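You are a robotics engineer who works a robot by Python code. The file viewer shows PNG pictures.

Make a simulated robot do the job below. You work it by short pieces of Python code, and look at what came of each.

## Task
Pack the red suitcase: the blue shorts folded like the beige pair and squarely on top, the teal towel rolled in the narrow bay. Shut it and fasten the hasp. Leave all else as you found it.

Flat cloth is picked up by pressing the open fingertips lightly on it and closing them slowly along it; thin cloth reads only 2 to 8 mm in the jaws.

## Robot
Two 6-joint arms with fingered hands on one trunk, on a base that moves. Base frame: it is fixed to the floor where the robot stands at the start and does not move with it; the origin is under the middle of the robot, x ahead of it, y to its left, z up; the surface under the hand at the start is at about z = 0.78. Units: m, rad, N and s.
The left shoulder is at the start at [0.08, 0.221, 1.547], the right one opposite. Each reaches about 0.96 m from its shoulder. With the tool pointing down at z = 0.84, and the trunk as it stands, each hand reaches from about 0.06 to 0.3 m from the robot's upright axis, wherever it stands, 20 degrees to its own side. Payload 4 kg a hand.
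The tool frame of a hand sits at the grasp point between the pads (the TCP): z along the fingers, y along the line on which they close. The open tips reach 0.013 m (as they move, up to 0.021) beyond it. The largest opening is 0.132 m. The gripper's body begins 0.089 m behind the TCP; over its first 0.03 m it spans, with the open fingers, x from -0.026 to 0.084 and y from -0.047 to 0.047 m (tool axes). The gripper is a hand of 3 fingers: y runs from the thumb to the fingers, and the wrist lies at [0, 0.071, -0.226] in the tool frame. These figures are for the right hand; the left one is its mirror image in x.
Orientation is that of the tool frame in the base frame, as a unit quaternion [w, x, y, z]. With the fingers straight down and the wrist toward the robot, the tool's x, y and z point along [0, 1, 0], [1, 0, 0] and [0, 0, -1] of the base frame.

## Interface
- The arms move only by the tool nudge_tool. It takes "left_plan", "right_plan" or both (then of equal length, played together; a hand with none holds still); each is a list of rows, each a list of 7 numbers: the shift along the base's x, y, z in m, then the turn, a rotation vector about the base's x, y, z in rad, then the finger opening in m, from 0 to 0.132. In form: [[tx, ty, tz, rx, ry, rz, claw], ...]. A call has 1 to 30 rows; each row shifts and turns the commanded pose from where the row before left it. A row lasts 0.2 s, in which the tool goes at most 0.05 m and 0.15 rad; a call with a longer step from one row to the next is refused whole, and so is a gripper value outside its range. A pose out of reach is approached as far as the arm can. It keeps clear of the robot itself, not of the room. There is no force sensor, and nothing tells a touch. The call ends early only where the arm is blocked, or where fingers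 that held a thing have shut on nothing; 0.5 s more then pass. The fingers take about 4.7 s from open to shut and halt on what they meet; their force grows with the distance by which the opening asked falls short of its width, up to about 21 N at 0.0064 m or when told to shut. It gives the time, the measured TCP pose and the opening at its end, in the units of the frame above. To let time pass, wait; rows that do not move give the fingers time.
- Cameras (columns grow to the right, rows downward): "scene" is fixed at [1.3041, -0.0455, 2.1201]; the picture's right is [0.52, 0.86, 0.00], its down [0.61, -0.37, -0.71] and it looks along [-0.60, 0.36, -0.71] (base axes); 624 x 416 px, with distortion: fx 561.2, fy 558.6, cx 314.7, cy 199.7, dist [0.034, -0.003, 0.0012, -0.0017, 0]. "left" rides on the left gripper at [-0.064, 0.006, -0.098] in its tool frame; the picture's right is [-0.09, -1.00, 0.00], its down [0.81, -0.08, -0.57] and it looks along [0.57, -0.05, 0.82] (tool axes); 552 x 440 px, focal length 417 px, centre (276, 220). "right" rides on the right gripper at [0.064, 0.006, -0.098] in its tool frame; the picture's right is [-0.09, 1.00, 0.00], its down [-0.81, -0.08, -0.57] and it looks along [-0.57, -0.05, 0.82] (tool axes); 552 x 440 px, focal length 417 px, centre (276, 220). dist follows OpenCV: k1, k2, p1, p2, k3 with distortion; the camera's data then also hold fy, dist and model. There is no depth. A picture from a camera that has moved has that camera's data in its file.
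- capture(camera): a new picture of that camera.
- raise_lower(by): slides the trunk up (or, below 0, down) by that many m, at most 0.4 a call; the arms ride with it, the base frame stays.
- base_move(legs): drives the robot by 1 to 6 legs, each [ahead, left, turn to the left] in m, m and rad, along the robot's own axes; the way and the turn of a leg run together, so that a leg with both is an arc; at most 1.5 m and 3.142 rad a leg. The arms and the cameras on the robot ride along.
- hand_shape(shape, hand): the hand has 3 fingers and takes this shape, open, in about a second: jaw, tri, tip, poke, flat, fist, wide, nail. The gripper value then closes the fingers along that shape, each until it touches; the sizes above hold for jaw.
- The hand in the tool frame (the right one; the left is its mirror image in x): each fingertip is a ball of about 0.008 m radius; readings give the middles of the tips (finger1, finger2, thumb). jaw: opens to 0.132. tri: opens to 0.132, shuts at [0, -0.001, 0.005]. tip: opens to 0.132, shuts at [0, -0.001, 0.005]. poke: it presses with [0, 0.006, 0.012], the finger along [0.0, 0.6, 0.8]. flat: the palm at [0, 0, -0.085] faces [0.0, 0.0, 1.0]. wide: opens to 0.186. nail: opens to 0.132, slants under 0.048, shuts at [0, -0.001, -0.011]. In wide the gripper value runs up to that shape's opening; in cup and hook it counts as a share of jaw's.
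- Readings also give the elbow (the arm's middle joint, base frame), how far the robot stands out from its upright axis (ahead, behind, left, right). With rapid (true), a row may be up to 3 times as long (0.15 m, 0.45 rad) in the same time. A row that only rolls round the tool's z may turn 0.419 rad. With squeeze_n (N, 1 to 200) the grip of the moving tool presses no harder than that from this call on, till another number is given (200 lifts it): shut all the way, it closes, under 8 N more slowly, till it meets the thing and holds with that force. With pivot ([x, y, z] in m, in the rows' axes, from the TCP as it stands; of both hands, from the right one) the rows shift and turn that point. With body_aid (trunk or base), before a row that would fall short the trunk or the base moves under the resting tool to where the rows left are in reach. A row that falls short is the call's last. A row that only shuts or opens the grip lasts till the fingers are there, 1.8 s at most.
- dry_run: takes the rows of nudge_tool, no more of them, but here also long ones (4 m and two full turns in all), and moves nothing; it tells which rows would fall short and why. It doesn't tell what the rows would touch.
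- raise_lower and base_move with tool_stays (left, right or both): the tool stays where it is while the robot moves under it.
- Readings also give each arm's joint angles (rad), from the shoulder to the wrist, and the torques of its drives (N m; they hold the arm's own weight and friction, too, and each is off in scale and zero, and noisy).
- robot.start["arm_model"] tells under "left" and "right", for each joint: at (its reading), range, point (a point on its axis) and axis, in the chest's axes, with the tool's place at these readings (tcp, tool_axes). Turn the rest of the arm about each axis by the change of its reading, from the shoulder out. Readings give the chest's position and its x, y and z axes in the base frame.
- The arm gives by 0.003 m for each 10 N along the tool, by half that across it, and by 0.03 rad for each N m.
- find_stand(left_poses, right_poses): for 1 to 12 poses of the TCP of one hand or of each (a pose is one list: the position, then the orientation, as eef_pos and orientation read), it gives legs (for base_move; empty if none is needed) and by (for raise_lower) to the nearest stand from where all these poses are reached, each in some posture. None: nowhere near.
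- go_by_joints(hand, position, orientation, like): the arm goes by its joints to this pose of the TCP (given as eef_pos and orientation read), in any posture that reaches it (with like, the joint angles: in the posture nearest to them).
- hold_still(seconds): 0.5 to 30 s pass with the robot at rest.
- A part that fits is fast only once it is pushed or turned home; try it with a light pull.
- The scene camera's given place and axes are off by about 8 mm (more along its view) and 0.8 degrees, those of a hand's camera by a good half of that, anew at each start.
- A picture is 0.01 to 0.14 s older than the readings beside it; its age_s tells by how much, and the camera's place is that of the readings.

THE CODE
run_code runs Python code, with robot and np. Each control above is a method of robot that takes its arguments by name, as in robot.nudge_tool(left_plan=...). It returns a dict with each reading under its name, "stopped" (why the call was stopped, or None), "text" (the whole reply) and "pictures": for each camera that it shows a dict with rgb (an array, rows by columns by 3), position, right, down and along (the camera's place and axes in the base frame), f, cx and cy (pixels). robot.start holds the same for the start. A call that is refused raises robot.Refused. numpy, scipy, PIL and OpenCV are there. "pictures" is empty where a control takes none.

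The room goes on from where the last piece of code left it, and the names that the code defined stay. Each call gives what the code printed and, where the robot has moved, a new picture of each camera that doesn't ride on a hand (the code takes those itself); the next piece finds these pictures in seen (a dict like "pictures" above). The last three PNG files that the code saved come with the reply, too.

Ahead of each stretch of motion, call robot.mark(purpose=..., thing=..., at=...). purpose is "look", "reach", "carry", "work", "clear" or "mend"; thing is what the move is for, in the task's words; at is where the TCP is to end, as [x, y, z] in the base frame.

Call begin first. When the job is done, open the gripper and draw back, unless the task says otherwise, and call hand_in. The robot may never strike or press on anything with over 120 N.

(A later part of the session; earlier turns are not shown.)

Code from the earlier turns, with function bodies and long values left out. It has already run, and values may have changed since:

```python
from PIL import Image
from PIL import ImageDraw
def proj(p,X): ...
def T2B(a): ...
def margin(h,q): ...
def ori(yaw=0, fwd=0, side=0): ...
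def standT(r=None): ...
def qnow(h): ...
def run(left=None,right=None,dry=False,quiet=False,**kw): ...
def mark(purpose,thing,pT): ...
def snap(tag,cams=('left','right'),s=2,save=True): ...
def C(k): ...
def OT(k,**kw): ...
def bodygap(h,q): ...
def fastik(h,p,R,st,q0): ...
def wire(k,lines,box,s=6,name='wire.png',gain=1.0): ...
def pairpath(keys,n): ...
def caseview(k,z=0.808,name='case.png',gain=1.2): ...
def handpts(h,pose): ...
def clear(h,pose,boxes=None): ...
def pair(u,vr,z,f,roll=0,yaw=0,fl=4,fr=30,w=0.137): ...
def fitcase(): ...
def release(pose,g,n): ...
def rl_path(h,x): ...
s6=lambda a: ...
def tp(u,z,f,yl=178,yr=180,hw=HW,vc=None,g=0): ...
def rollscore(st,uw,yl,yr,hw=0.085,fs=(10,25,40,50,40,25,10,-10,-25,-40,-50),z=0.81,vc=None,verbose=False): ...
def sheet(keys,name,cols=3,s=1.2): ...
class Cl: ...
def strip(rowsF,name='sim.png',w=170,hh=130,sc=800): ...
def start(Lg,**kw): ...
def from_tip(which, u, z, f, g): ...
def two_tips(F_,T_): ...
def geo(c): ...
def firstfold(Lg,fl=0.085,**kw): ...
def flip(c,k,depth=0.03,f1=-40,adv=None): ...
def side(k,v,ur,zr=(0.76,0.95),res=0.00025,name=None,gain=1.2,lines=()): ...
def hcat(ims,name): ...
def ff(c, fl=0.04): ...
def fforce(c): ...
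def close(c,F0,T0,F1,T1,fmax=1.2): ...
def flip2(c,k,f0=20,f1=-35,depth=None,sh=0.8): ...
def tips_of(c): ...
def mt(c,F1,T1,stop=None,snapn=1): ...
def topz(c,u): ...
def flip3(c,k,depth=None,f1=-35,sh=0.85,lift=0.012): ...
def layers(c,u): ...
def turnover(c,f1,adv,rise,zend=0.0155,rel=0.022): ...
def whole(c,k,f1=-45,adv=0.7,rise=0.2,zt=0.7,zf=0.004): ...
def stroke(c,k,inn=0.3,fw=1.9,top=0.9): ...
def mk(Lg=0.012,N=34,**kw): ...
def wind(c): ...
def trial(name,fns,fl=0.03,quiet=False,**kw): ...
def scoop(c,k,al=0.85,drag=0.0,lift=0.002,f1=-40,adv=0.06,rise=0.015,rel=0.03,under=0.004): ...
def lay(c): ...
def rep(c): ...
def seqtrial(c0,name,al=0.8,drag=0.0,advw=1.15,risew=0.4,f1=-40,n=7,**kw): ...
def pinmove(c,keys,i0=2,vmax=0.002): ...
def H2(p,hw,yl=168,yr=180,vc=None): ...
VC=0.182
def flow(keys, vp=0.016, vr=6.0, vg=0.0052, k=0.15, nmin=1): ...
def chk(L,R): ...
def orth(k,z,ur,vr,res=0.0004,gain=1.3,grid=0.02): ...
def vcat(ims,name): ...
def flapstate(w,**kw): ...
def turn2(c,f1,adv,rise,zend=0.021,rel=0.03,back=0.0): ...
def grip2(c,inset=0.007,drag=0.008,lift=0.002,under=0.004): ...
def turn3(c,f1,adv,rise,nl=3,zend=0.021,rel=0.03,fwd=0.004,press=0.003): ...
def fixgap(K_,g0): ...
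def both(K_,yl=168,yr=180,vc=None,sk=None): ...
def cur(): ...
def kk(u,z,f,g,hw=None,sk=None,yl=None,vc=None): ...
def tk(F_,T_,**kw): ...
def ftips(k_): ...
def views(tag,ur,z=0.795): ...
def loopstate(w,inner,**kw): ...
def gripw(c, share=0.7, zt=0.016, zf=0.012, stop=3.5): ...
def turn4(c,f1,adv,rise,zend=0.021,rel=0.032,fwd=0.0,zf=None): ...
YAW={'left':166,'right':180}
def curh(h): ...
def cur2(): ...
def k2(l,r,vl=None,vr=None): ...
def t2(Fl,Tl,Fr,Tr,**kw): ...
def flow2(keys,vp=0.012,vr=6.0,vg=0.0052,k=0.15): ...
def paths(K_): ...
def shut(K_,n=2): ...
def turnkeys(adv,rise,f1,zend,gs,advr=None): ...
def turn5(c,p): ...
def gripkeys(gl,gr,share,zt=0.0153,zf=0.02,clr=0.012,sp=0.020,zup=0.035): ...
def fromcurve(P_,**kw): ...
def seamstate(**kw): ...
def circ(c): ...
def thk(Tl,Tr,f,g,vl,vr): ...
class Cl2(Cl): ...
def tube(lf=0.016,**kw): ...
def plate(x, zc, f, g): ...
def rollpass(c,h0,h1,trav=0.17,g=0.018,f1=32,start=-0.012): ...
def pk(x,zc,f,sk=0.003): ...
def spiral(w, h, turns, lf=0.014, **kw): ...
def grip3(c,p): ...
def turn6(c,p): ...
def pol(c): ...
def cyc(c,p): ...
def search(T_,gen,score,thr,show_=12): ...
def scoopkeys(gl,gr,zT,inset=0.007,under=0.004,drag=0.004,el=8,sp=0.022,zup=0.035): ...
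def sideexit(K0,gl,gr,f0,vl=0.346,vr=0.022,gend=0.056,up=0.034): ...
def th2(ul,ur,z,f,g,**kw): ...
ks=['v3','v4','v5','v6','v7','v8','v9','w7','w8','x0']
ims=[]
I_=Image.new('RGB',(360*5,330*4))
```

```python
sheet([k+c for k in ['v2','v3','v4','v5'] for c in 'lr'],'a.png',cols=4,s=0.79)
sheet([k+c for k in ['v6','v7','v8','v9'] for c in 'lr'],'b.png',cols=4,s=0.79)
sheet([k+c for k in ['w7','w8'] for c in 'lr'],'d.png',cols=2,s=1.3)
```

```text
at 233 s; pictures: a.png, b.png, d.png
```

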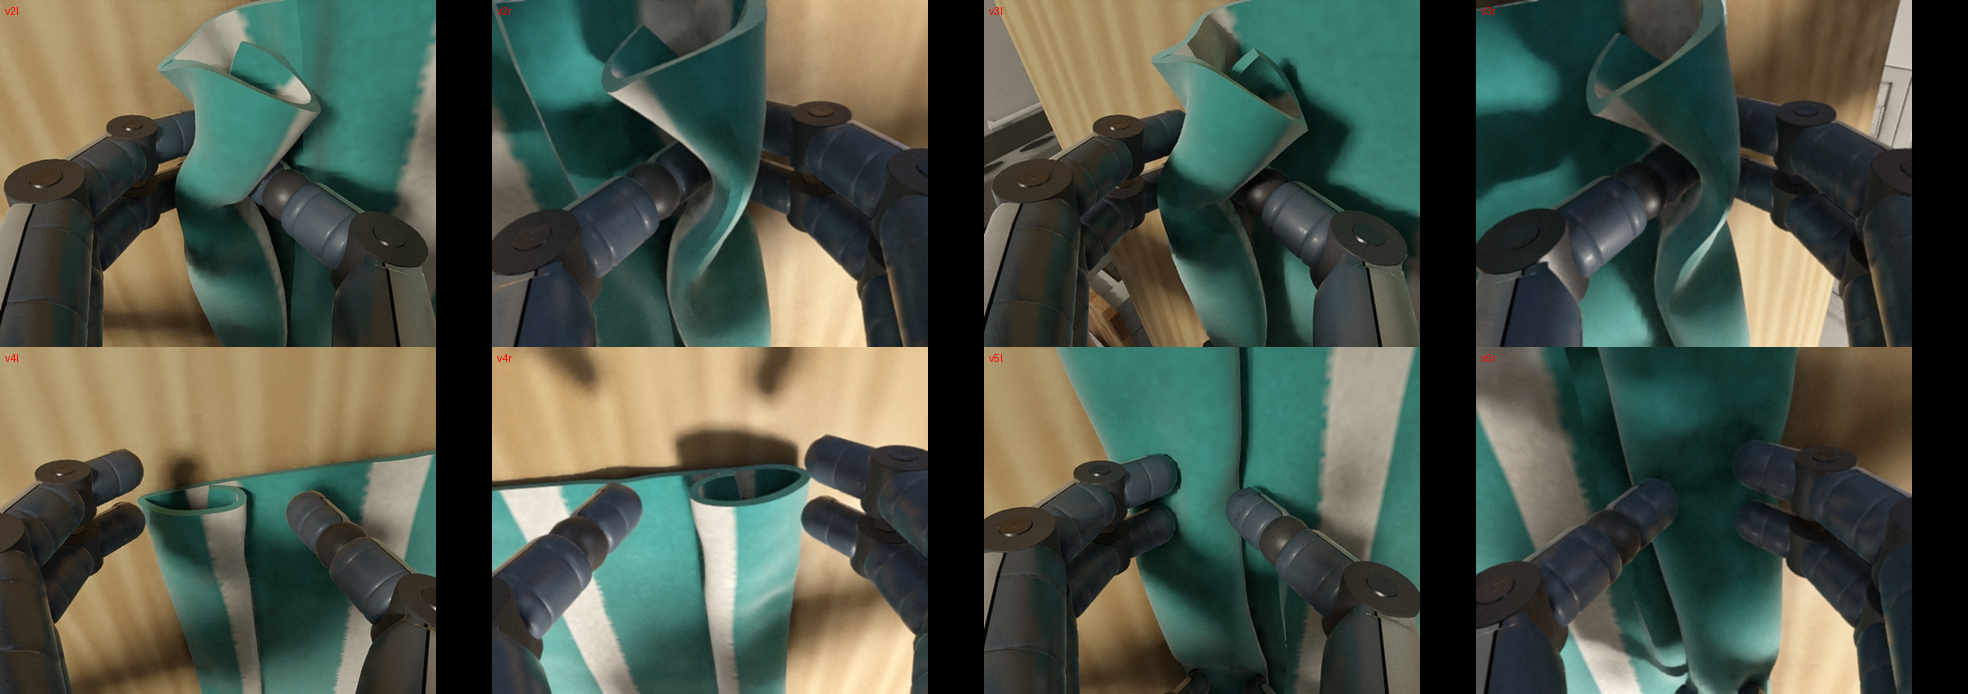

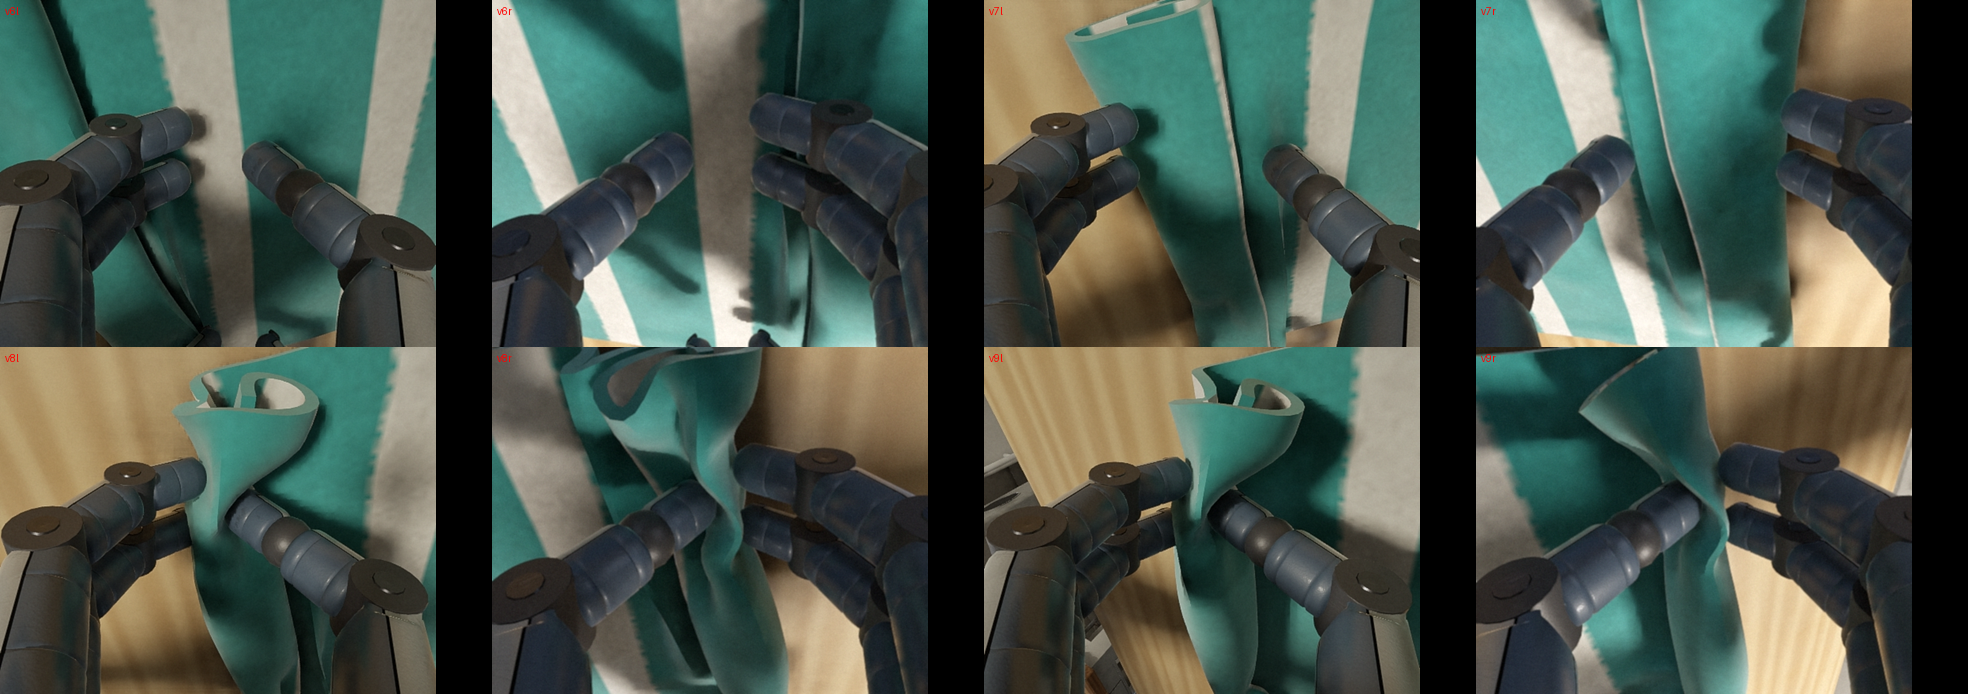

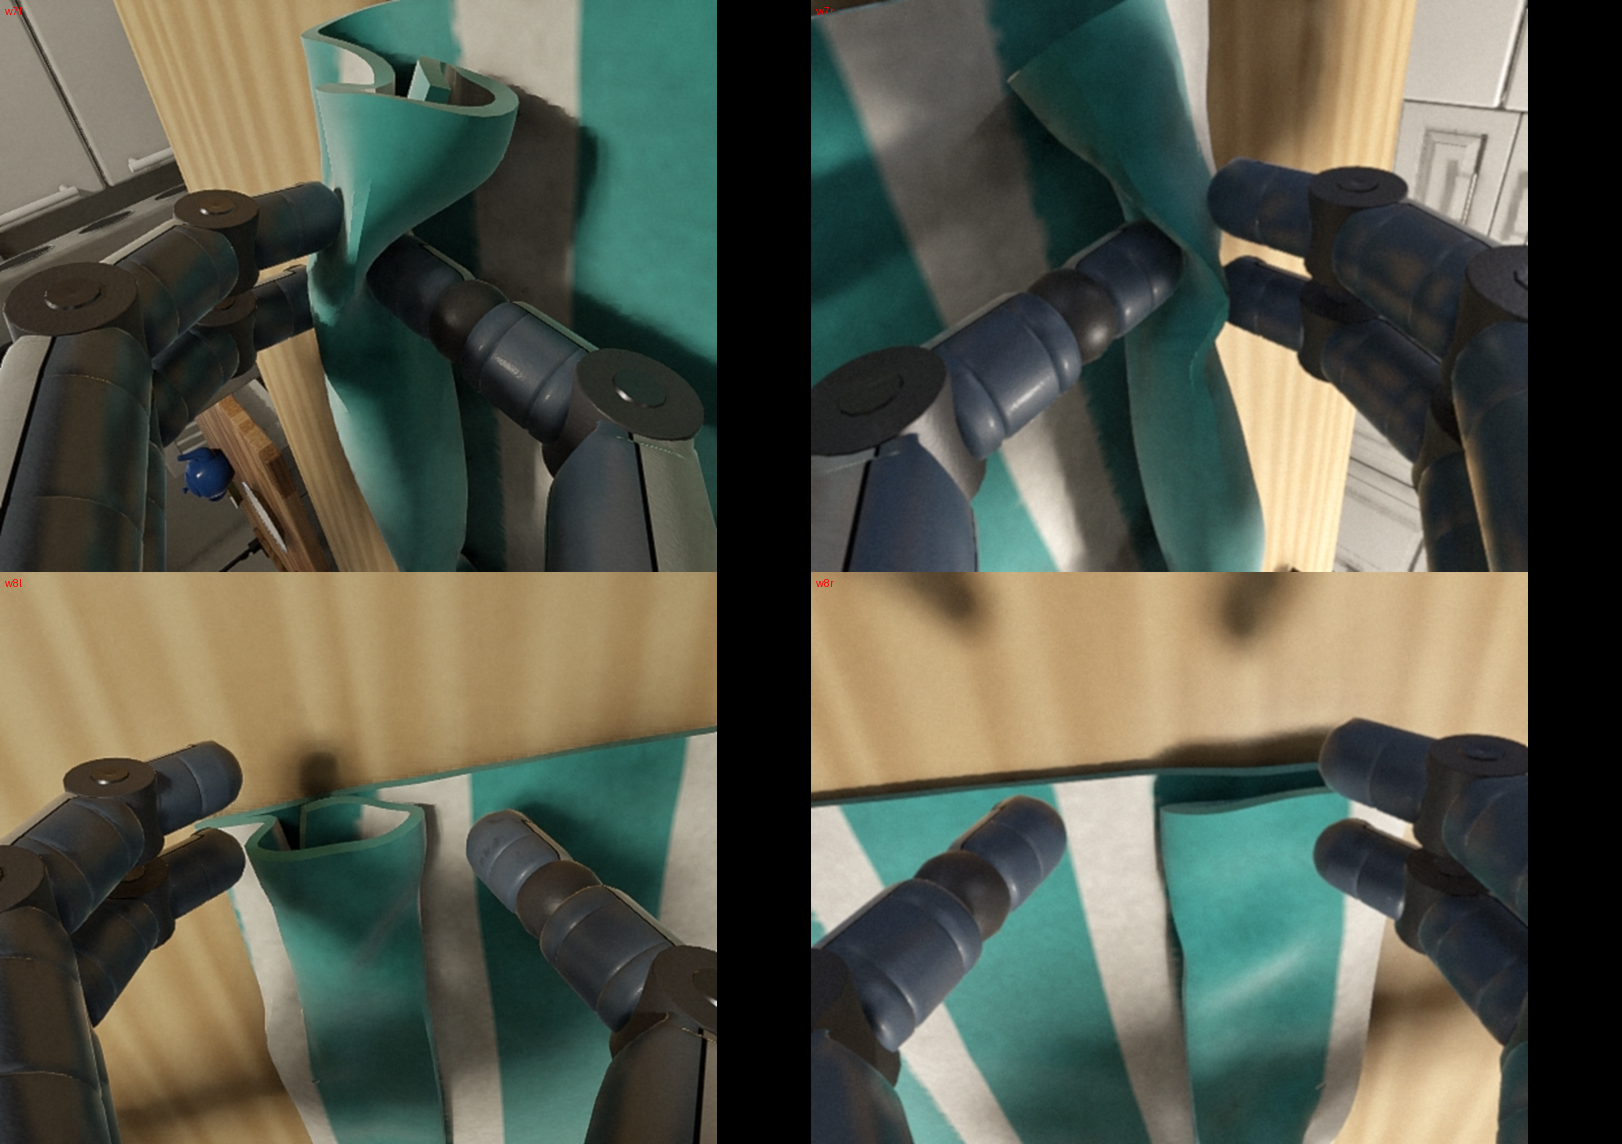

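```python
import os;print(os.cpu_count())
```

```text
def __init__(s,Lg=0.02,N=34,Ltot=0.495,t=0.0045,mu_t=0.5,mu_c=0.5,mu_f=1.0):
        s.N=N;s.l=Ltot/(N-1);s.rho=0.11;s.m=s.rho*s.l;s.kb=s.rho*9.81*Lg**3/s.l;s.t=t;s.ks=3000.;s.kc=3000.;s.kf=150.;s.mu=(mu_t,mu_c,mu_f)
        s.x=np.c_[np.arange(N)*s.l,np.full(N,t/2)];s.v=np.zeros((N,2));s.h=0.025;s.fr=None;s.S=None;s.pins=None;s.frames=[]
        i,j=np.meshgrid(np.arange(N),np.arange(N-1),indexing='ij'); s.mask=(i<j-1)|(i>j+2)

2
at 233 s; pictures: none, as the robot has not moved
```

```python
import linecache
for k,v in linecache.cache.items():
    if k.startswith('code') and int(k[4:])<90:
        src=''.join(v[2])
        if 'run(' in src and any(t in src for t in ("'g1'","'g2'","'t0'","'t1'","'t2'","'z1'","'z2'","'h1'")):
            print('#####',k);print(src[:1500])
sheet(['t0l','t0r','t1l','t1r','t2l','t2r','t3l','t3r'],'a.png',cols=4,s=0.79)
sheet(['t4l','t4r','t5l','t5r','t6l','t6r','t7l','t7r'],'b.png',cols=4,s=0.79)
```

```text
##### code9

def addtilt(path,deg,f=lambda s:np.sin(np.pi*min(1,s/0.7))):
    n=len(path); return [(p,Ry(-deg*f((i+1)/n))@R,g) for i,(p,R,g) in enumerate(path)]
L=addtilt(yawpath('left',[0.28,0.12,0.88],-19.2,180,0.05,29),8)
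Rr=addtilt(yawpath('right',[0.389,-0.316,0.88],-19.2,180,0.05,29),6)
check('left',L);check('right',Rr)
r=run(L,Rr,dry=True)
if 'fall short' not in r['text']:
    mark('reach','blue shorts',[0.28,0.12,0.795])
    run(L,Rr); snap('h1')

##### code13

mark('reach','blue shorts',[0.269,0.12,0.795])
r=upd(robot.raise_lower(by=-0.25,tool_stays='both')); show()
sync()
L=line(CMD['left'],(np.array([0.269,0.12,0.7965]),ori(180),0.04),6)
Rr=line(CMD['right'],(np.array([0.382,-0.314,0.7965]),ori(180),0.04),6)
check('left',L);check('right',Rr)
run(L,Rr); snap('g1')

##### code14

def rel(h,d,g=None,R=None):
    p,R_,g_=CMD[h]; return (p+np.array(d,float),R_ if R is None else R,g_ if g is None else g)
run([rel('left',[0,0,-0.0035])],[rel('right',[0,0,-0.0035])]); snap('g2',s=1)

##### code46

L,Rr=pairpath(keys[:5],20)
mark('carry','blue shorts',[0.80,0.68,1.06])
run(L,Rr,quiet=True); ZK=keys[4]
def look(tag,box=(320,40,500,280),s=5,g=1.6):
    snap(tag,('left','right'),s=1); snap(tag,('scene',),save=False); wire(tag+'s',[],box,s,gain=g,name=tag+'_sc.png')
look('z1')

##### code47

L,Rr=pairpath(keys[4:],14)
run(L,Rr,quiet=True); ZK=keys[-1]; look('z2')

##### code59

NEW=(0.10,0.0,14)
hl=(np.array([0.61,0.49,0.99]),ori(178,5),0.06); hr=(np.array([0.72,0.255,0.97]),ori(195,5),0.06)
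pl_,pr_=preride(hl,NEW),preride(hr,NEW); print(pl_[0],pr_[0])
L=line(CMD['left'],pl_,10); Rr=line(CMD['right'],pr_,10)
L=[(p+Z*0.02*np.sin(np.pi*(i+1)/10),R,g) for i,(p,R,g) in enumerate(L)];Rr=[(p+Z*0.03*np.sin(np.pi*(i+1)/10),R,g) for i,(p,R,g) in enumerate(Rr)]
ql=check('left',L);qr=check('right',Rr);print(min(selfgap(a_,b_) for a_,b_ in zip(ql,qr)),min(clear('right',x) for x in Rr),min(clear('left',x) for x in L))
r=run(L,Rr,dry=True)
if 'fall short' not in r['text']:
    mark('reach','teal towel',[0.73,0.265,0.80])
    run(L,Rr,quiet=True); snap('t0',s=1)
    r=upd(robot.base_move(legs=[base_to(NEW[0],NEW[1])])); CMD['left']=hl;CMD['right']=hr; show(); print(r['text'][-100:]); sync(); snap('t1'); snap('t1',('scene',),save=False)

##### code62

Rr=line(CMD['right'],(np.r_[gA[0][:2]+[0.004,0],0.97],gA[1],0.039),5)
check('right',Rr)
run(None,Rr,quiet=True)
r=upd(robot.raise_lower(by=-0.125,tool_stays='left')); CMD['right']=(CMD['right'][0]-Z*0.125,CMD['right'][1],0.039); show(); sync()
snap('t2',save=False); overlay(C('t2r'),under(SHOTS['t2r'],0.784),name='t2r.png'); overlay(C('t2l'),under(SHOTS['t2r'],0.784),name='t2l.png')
at 233 s; pictures: a.png, b.png
```

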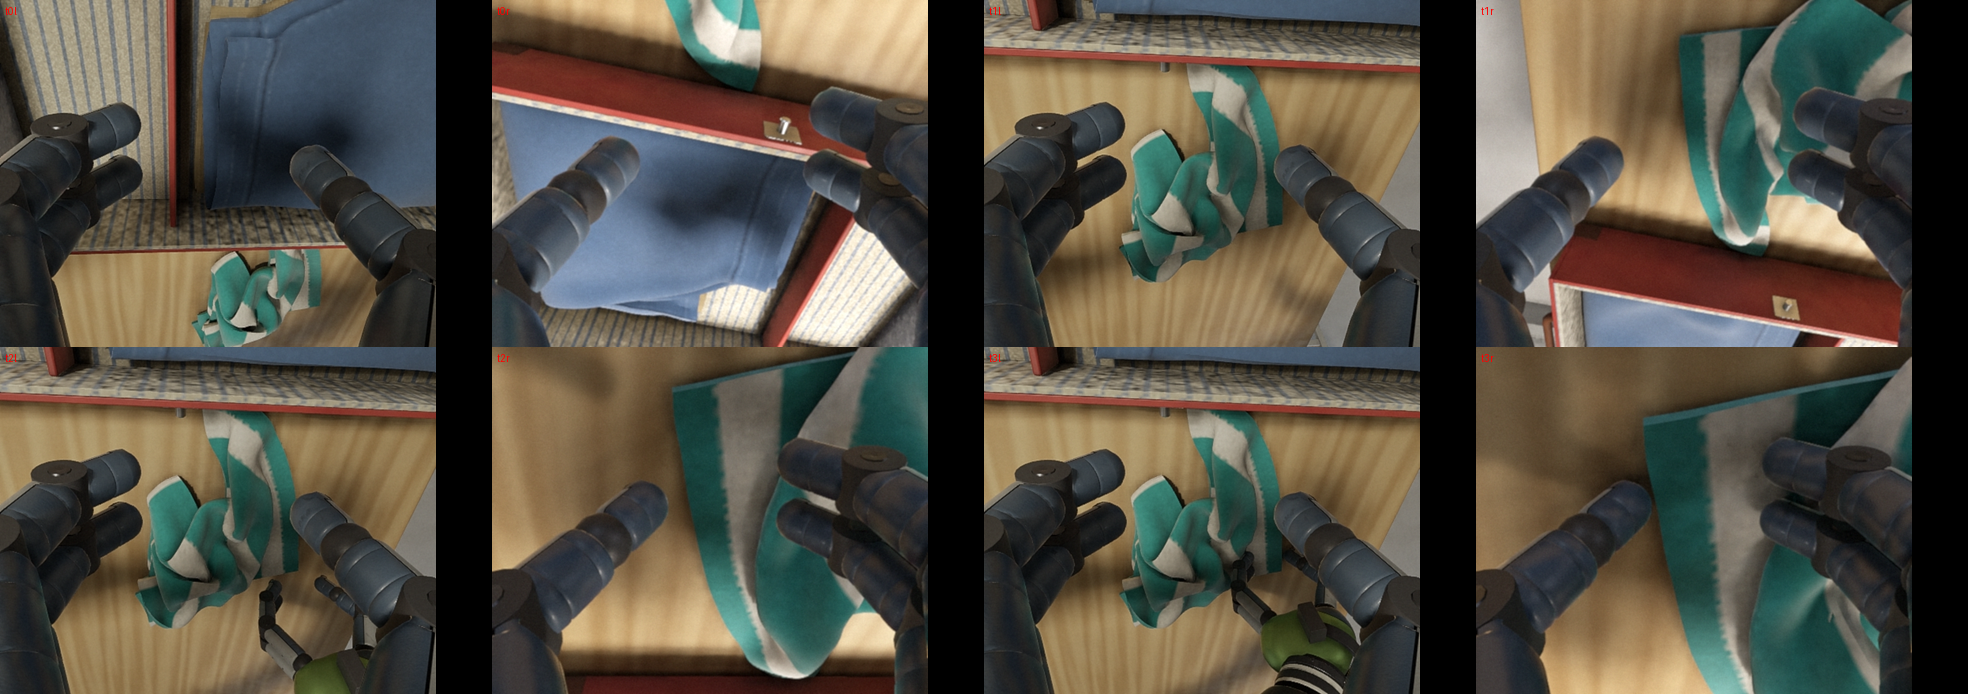

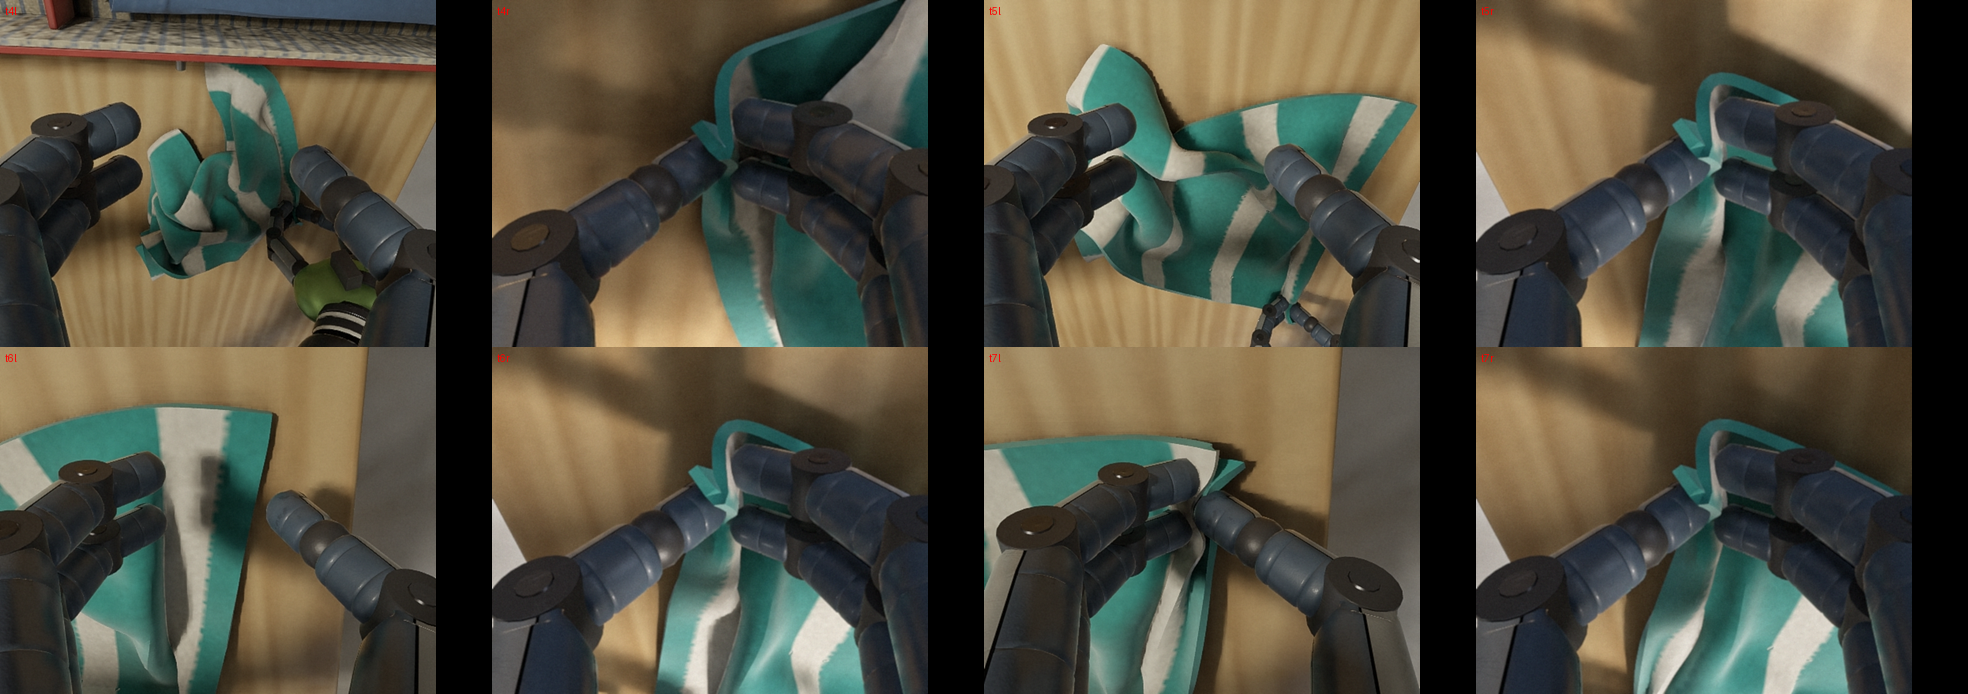

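```python
ks=[cur2(),t2((0.398,0.034),(0.469,0.0185),(0.400,0.034),(0.467,0.0185)),
    t2((0.402,0.020),(0.463,0.0185),(0.404,0.020),(0.462,0.0185)),
    t2((0.403,0.019),(0.453,0.019),(0.405,0.019),(0.454,0.019))]
K_=flow2(ks,vp=0.008,vr=5,vg=0.004,k=0.15);print(np.round(K_[:,:4],4).tolist())
L,R=paths(K_);chk(L,R)
mark('work','teal towel',[0.43,VC,0.803])
run(L,R)
views('y1',(0.38,0.52),z=0.80)
```

```text
[[0.4413, 0.0373, -24.8133, 0.0548], [0.4382, 0.035, -20.2076, 0.0561], [0.4358, 0.0327, -15.9392, 0.0566], [0.4344, 0.0305, -12.045, 0.0567], [0.4338, 0.0279, -8.0204, 0.0547], [0.4333, 0.0254, -4.2248, 0.0505], [0.4328, 0.0239, -1.7298, 0.0461], [0.4319, 0.0237, -0.8912, 0.0425], [0.4305, 0.0236, -0.3363, 0.039], [0.4288, 0.0235, -0.035, 0.0356], [0.428, 0.0235, -0.0, 0.034]]
left worst margin (rad,row,joint) (np.float64(0.19), 0, 5) max joint step 0.09 end q [-0.07 -0.37  2.01  0.33 -1.02  2.62]
right worst margin (rad,row,joint) (np.float64(0.43), 0, 4) max joint step 0.08 end q [-0.91 -0.15  1.83 -0.64 -1.4  -1.96]
rows 11 body 0.01 self 0.038 clear 0.01 0.01 step [0.003, 0.076]
t 236.1 stopped None stand [ 0.1    0.004 13.975  1.409]
left [0.4293 0.2602 0.8027] err [ 0.0013  0.0002 -0.0008] rot [-0.002  0.004  0.   ] gap 0.0267 tips [[-0.0125, 0.0212, 0.0046], [0.0123, 0.0213, 0.0052], [-0.0002, -0.0211, 0.0045]]
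    q [-0.072, -0.374, 0.0, 2.005, 0.328, -1.007, 2.621] tau [0.14, 1.66, -0.01, 7.17, 0.2, 0.47, -0.04]
right [0.429  0.1046 0.8025] err [-0.0005 -0.0004 -0.001 ] rot [-0.003  0.    -0.007] gap 0.0248 tips [[0.0122, 0.0197, 0.0041], [-0.0117, 0.0192, 0.004], [0.0002, -0.0194, 0.0031]]
    q [-0.92, -0.155, 0.0, 1.824, -0.646, -1.396, -1.948] tau [-0.95, 3.89, 1.77, 8.49, -0.17, -0.09, -0.11]
at 236 s; pictures: scene, w.png, a.png, o.png
```

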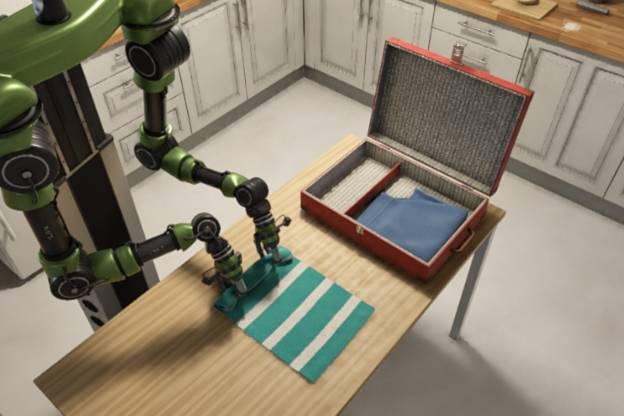

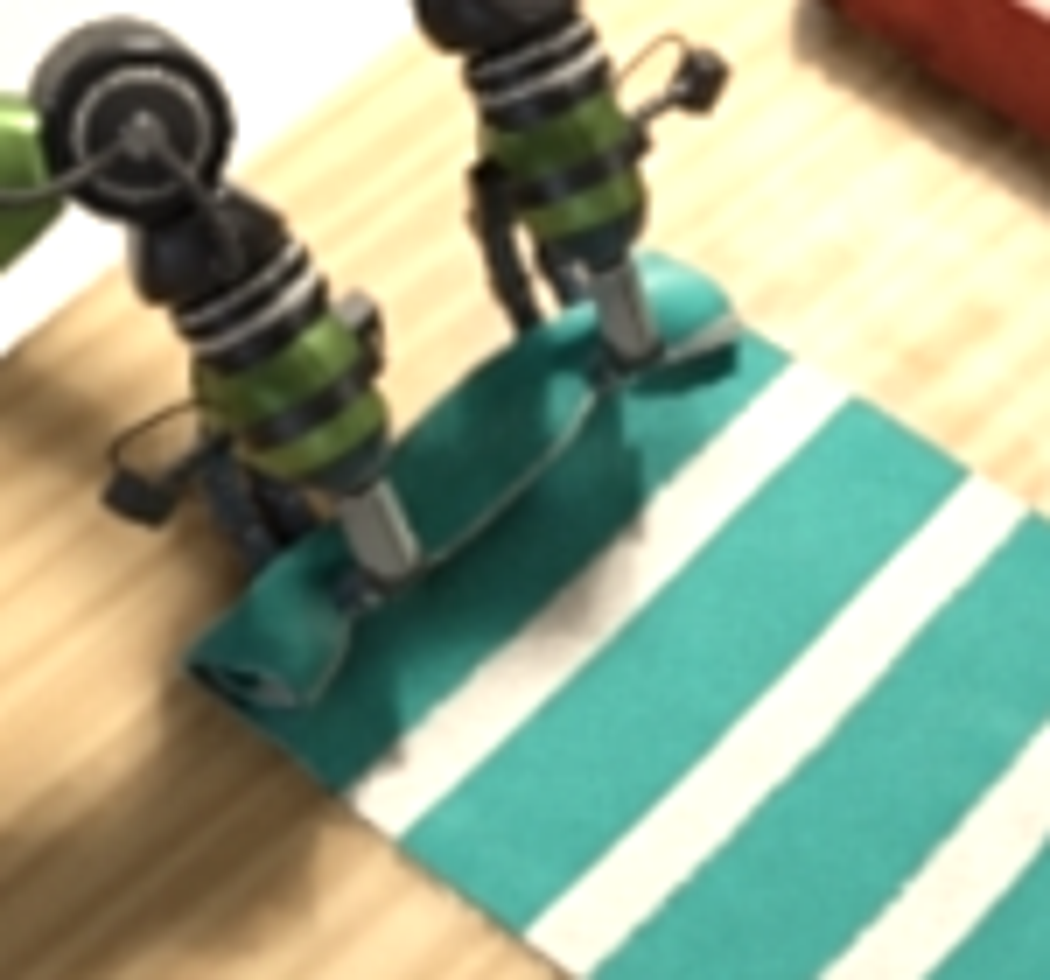

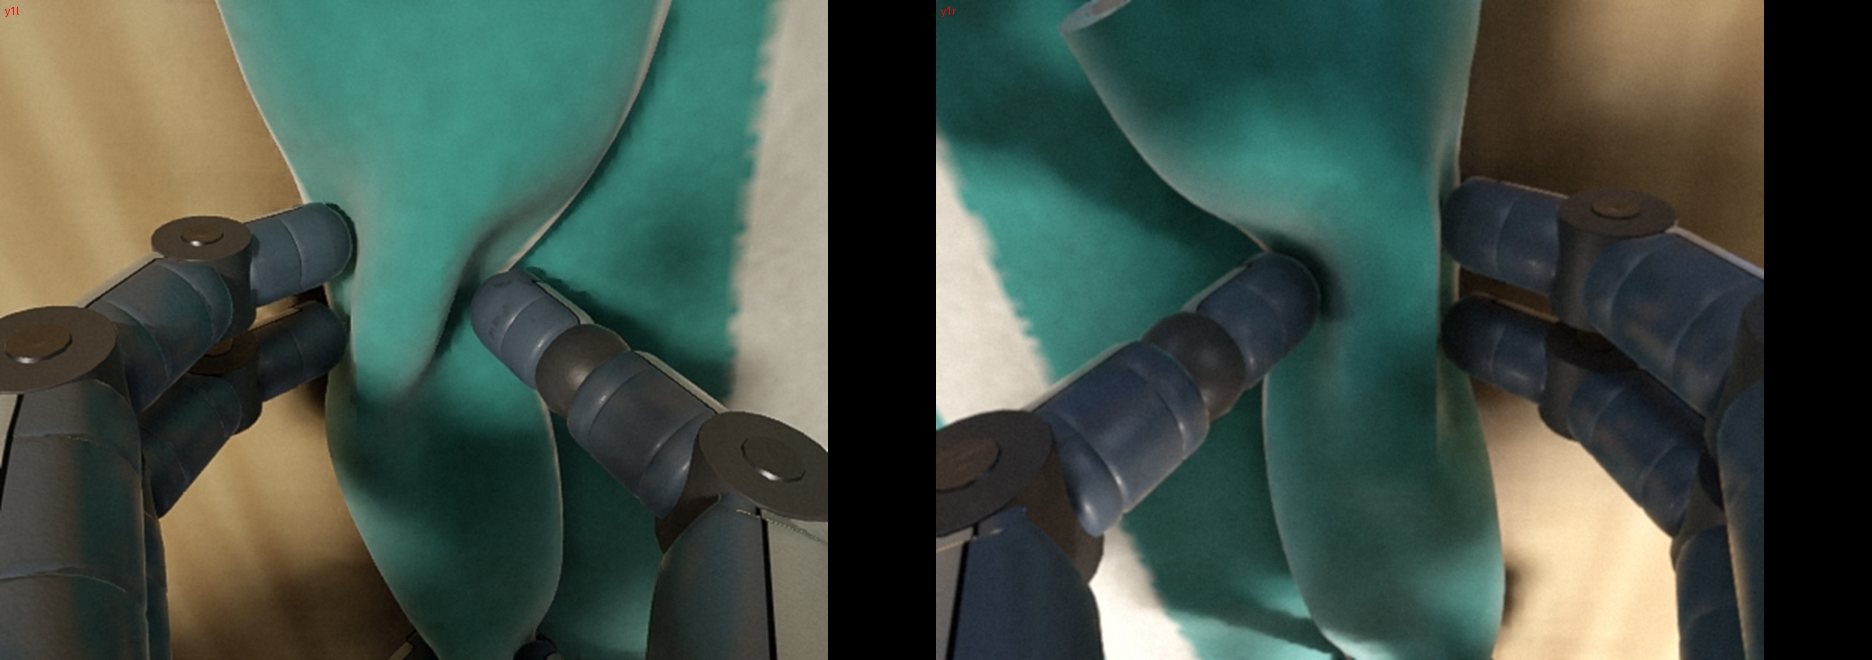

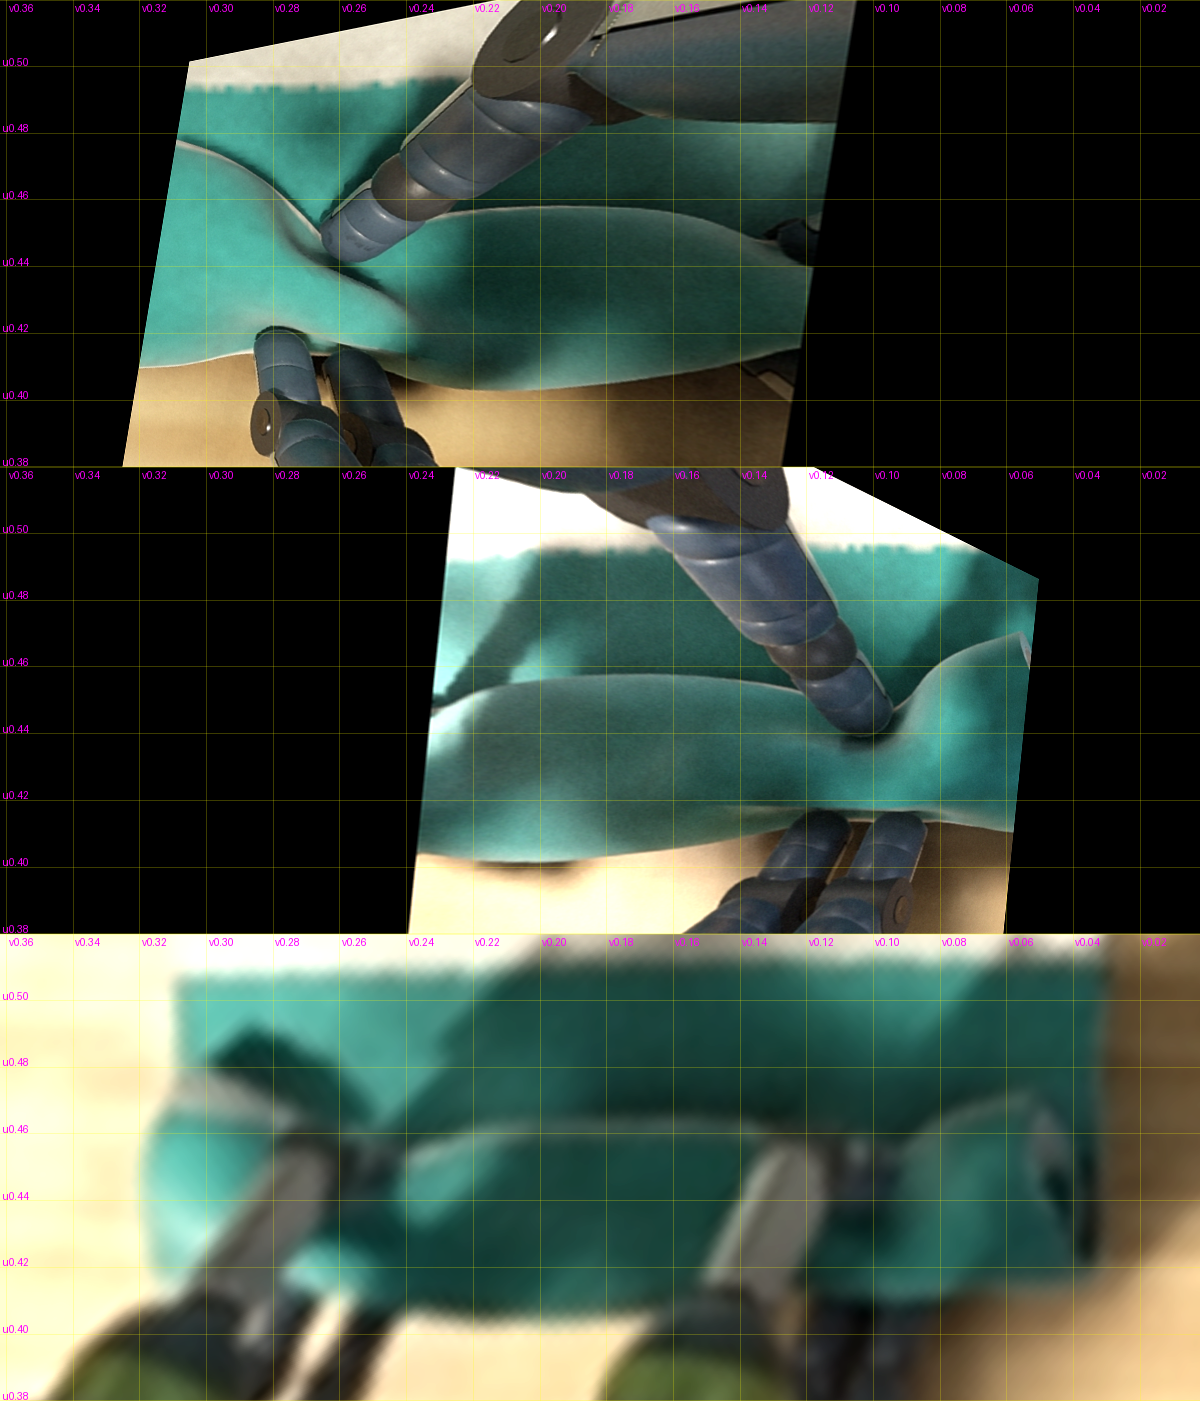

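```python
OT('y1s',z=0.784,ur=(0.36,0.86),vr=(-0.02,0.40),res=0.0005,name='a.png',grid=0.02,gain=1.1)
st=standT()
for u,z,f in [(0.76,0.793,-5),(0.83,0.84,10),(0.83,0.84,0),(0.68,0.98,0),(0.54,1.08,0),(0.40,0.94,-5),(0.30,0.82,-10),(0.30,0.82,-20),(0.28,0.81,-20)]:
    ql=fastik('left',[u,0.282,z],ori(170,f),st,qnow('left'));qr=fastik('right',[u,0.082,z],ori(180,f),st,qnow('right'))
    print(u,z,f,None if ql is None else (np.round(ql,2),round(margin('left',ql).min(),2),bodygap('left',ql)),None if qr is None else (np.round(qr,2),round(margin('right',qr).min(),2),bodygap('right',qr)))
```

```text
0.76 0.793 -5 (array([-0.15,  0.7 ,  0.62,  0.25, -0.75,  2.74]), np.float64(0.26), np.float64(0.209)) (array([-0.27,  0.52,  0.93, -0.36, -0.94, -2.49]), np.float64(0.51), np.float64(0.146))
0.83 0.84 10 (array([-0.15,  0.72,  0.66,  0.35, -0.56,  2.64]), np.float64(0.36), np.float64(0.213)) (array([-0.26,  0.54,  0.98, -0.55, -0.79, -2.39]), np.float64(0.61), np.float64(0.153))
0.83 0.84 0 None (array([-0.23,  0.67,  0.8 , -0.39, -0.87, -2.5 ]), np.float64(0.5), np.float64(0.191))
0.68 0.98 0 (array([-0.13,  0.39,  1.69,  0.19, -1.4 ,  2.88]), np.float64(0.12), np.float64(0.123)) (array([-0.38,  0.33,  1.77, -0.38, -1.51, -2.62]), np.float64(0.39), np.float64(0.08))
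0.54 1.08 0 (array([-0.08,  0.24,  2.28,  0.22, -1.84,  2.94]), np.float64(0.06), np.float64(0.084)) (array([-0.6 ,  0.26,  2.24, -0.54, -1.94, -2.64]), np.float64(0.06), np.float64(0.035))
0.4 0.94 -5 (array([ 0.  , -0.31,  2.39,  0.25, -1.52,  2.78]), np.float64(0.17), np.float64(0.025)) (array([-0.91, -0.14,  2.24, -0.56, -1.79, -2.21]), np.float64(0.22), np.float64(0.026))
0.3 0.82 -10 (array([ 0.12, -0.6 ,  2.22,  0.31, -1.19,  2.56]), np.float64(0.34), np.float64(0.003)) (array([-1.17, -0.28,  2.01, -0.52, -1.64, -1.79]), np.float64(0.37), np.float64(0.004))
0.3 0.82 -20 (array([ 0.05, -0.49,  2.17,  0.21, -1.39,  2.69]), np.float64(0.32), np.float64(0.018)) (array([-1.03, -0.25,  2.  , -0.33, -1.64, -1.91]), np.float64(0.37), np.float64(0.013))
0.28 0.81 -20 (array([ 0.08, -0.55,  2.17,  0.22, -1.34,  2.64]), np.float64(0.36), np.float64(0.012)) (array([-1.1 , -0.27,  1.98, -0.34, -1.63, -1.83]), np.float64(0.38), np.float64(0.009))
at 236 s; pictures: a.png
```

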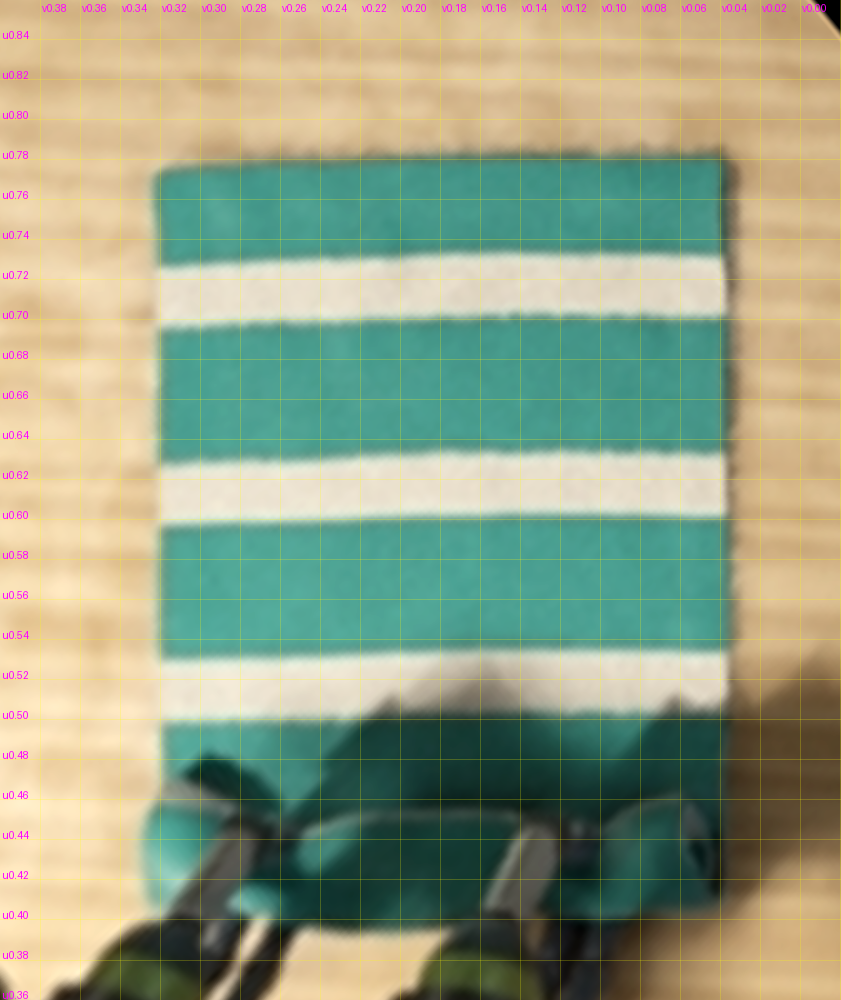

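```python
YAW.update(left=168,right=180)
c0=cur2()
def kk(ul,ur,z,f,g,vl,vr,yl=168,yr=180): return [ul,z,f,g,vl,yl,ur,z,f,g,vr,yr]
K1=np.array([kk(0.429,0.430,0.0240,0,0.0390,0.260,0.105,165),kk(0.430,0.431,0.0250,0,0.0435,0.260,0.105,165),kk(0.431,0.432,0.027,0,0.048,0.260,0.105,165)])
K2=flow2([K1[-1],kk(0.434,0.435,0.050,0,0.048,0.261,0.104,165),kk(0.48,0.481,0.078,0,0.048,0.265,0.100,166),kk(0.62,0.623,0.075,-2,0.048,0.275,0.09,168),kk(0.754,0.760,0.040,-5,0.042,0.282,0.082,172)],vp=0.03,k=0.3)
K_=np.vstack([K1,K2]);L,R=paths(K_);chk(L,R);print(np.round(K_[:,:4],3).tolist())
r=run(L,R,dry=True)
if 'fall short' not in r['text']:
    mark('reach','teal towel',[0.757,VC,0.793])
    run(L,R,squeeze_n=200)
    snap('y2',cams=('left','right','scene'),save=False)
    vcat([orth('y2'+k,0.7845,(0.70,0.82),(0.0,0.36),res=0.0003) for k in 'lr'],'o.png')
    c_=proj(C('y2s'),T2B(np.array([[0.45,VC,0.8]])))[0].astype(int)
    wire('y2s',[],(c_[0]-75,c_[1]-70,c_[0]+75,c_[1]+70),s=7,name='w.png',gain=1.3)
```

```text
left worst margin (rad,row,joint) (np.float64(0.17), 20, 5) max joint step 0.14 end q [-0.15  0.63  0.83  0.19 -0.88  2.83]
right worst margin (rad,row,joint) (np.float64(0.48), 20, 5) max joint step 0.11 end q [-0.27  0.5   1.04 -0.34 -1.03 -2.53]
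rows 21 body 0.009 self 0.045 clear 0.011 0.011 step [0.024, 0.013]
[[0.429, 0.024, 0.0, 0.039], [0.43, 0.025, 0.0, 0.044], [0.431, 0.027, 0.0, 0.048], [0.431, 0.034, 0.0, 0.048], [0.433, 0.045, 0.0, 0.048], [0.438, 0.057, 0.0, 0.048], [0.455, 0.071, 0.0, 0.048], [0.481, 0.078, -0.0, 0.048], [0.505, 0.078, -0.116, 0.048], [0.53, 0.078, -0.405, 0.048], [0.556, 0.077, -0.814, 0.048], [0.581, 0.076, -1.285, 0.048], [0.607, 0.076, -1.764, 0.048], [0.632, 0.074, -2.21, 0.048], [0.656, 0.071, -2.686, 0.047], [0.681, 0.065, -3.202, 0.046], [0.704, 0.058, -3.745, 0.045], [0.723, 0.052, -4.211, 0.044], [0.738, 0.046, -4.582, 0.043], [0.748, 0.042, -4.847, 0.042], [0.754, 0.04, -5.0, 0.042]]
left rows 21 max step 0.0268 0.016
right rows 21 max step 0.0269 0.009
every row is in reach
left fingertips at the last pose, as now bent (base frame): [[0.597, 0.522, 0.816], [0.602, 0.499, 0.816], [0.64, 0.519, 0.813]]
right fingertips at the last pose, as now bent (base frame): [[0.675, 0.309, 0.816], [0.667, 0.332, 0.817], [0.708, 0.333, 0.814]]
t 240.9 stopped None stand [ 0.103  0.005 13.97   1.409]
left [0.7554 0.2818 0.8188] err [ 0.0014 -0.0002 -0.0012] rot [-0.003  0.002  0.   ] gap 0.0439 tips [[-0.0121, 0.03, 0.0065], [0.0119, 0.0304, 0.0065], [-0.0001, -0.0308, 0.0044]]
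    q [-0.15, 0.609, 0.0, 0.864, 0.188, -0.883, 2.84] tau [-0.45, 19.93, 0.12, 6.86, -0.12, 0.59, -0.01]
right [0.7599 0.0816 0.8191] err [-0.0001 -0.0004 -0.0009] rot [-0.003  0.004 -0.005] gap 0.0446 tips [[0.0118, 0.0302, 0.0056], [-0.0122, 0.0302, 0.006], [0.0005, -0.0313, 0.0054]]
    q [-0.276, 0.485, 0.0, 1.072, -0.342, -1.038, -2.522] tau [-1.09, 16.77, 1.7, 8.6, -0.02, 0.22, -0.04]
at 241 s; pictures: scene, o.png, w.png
```

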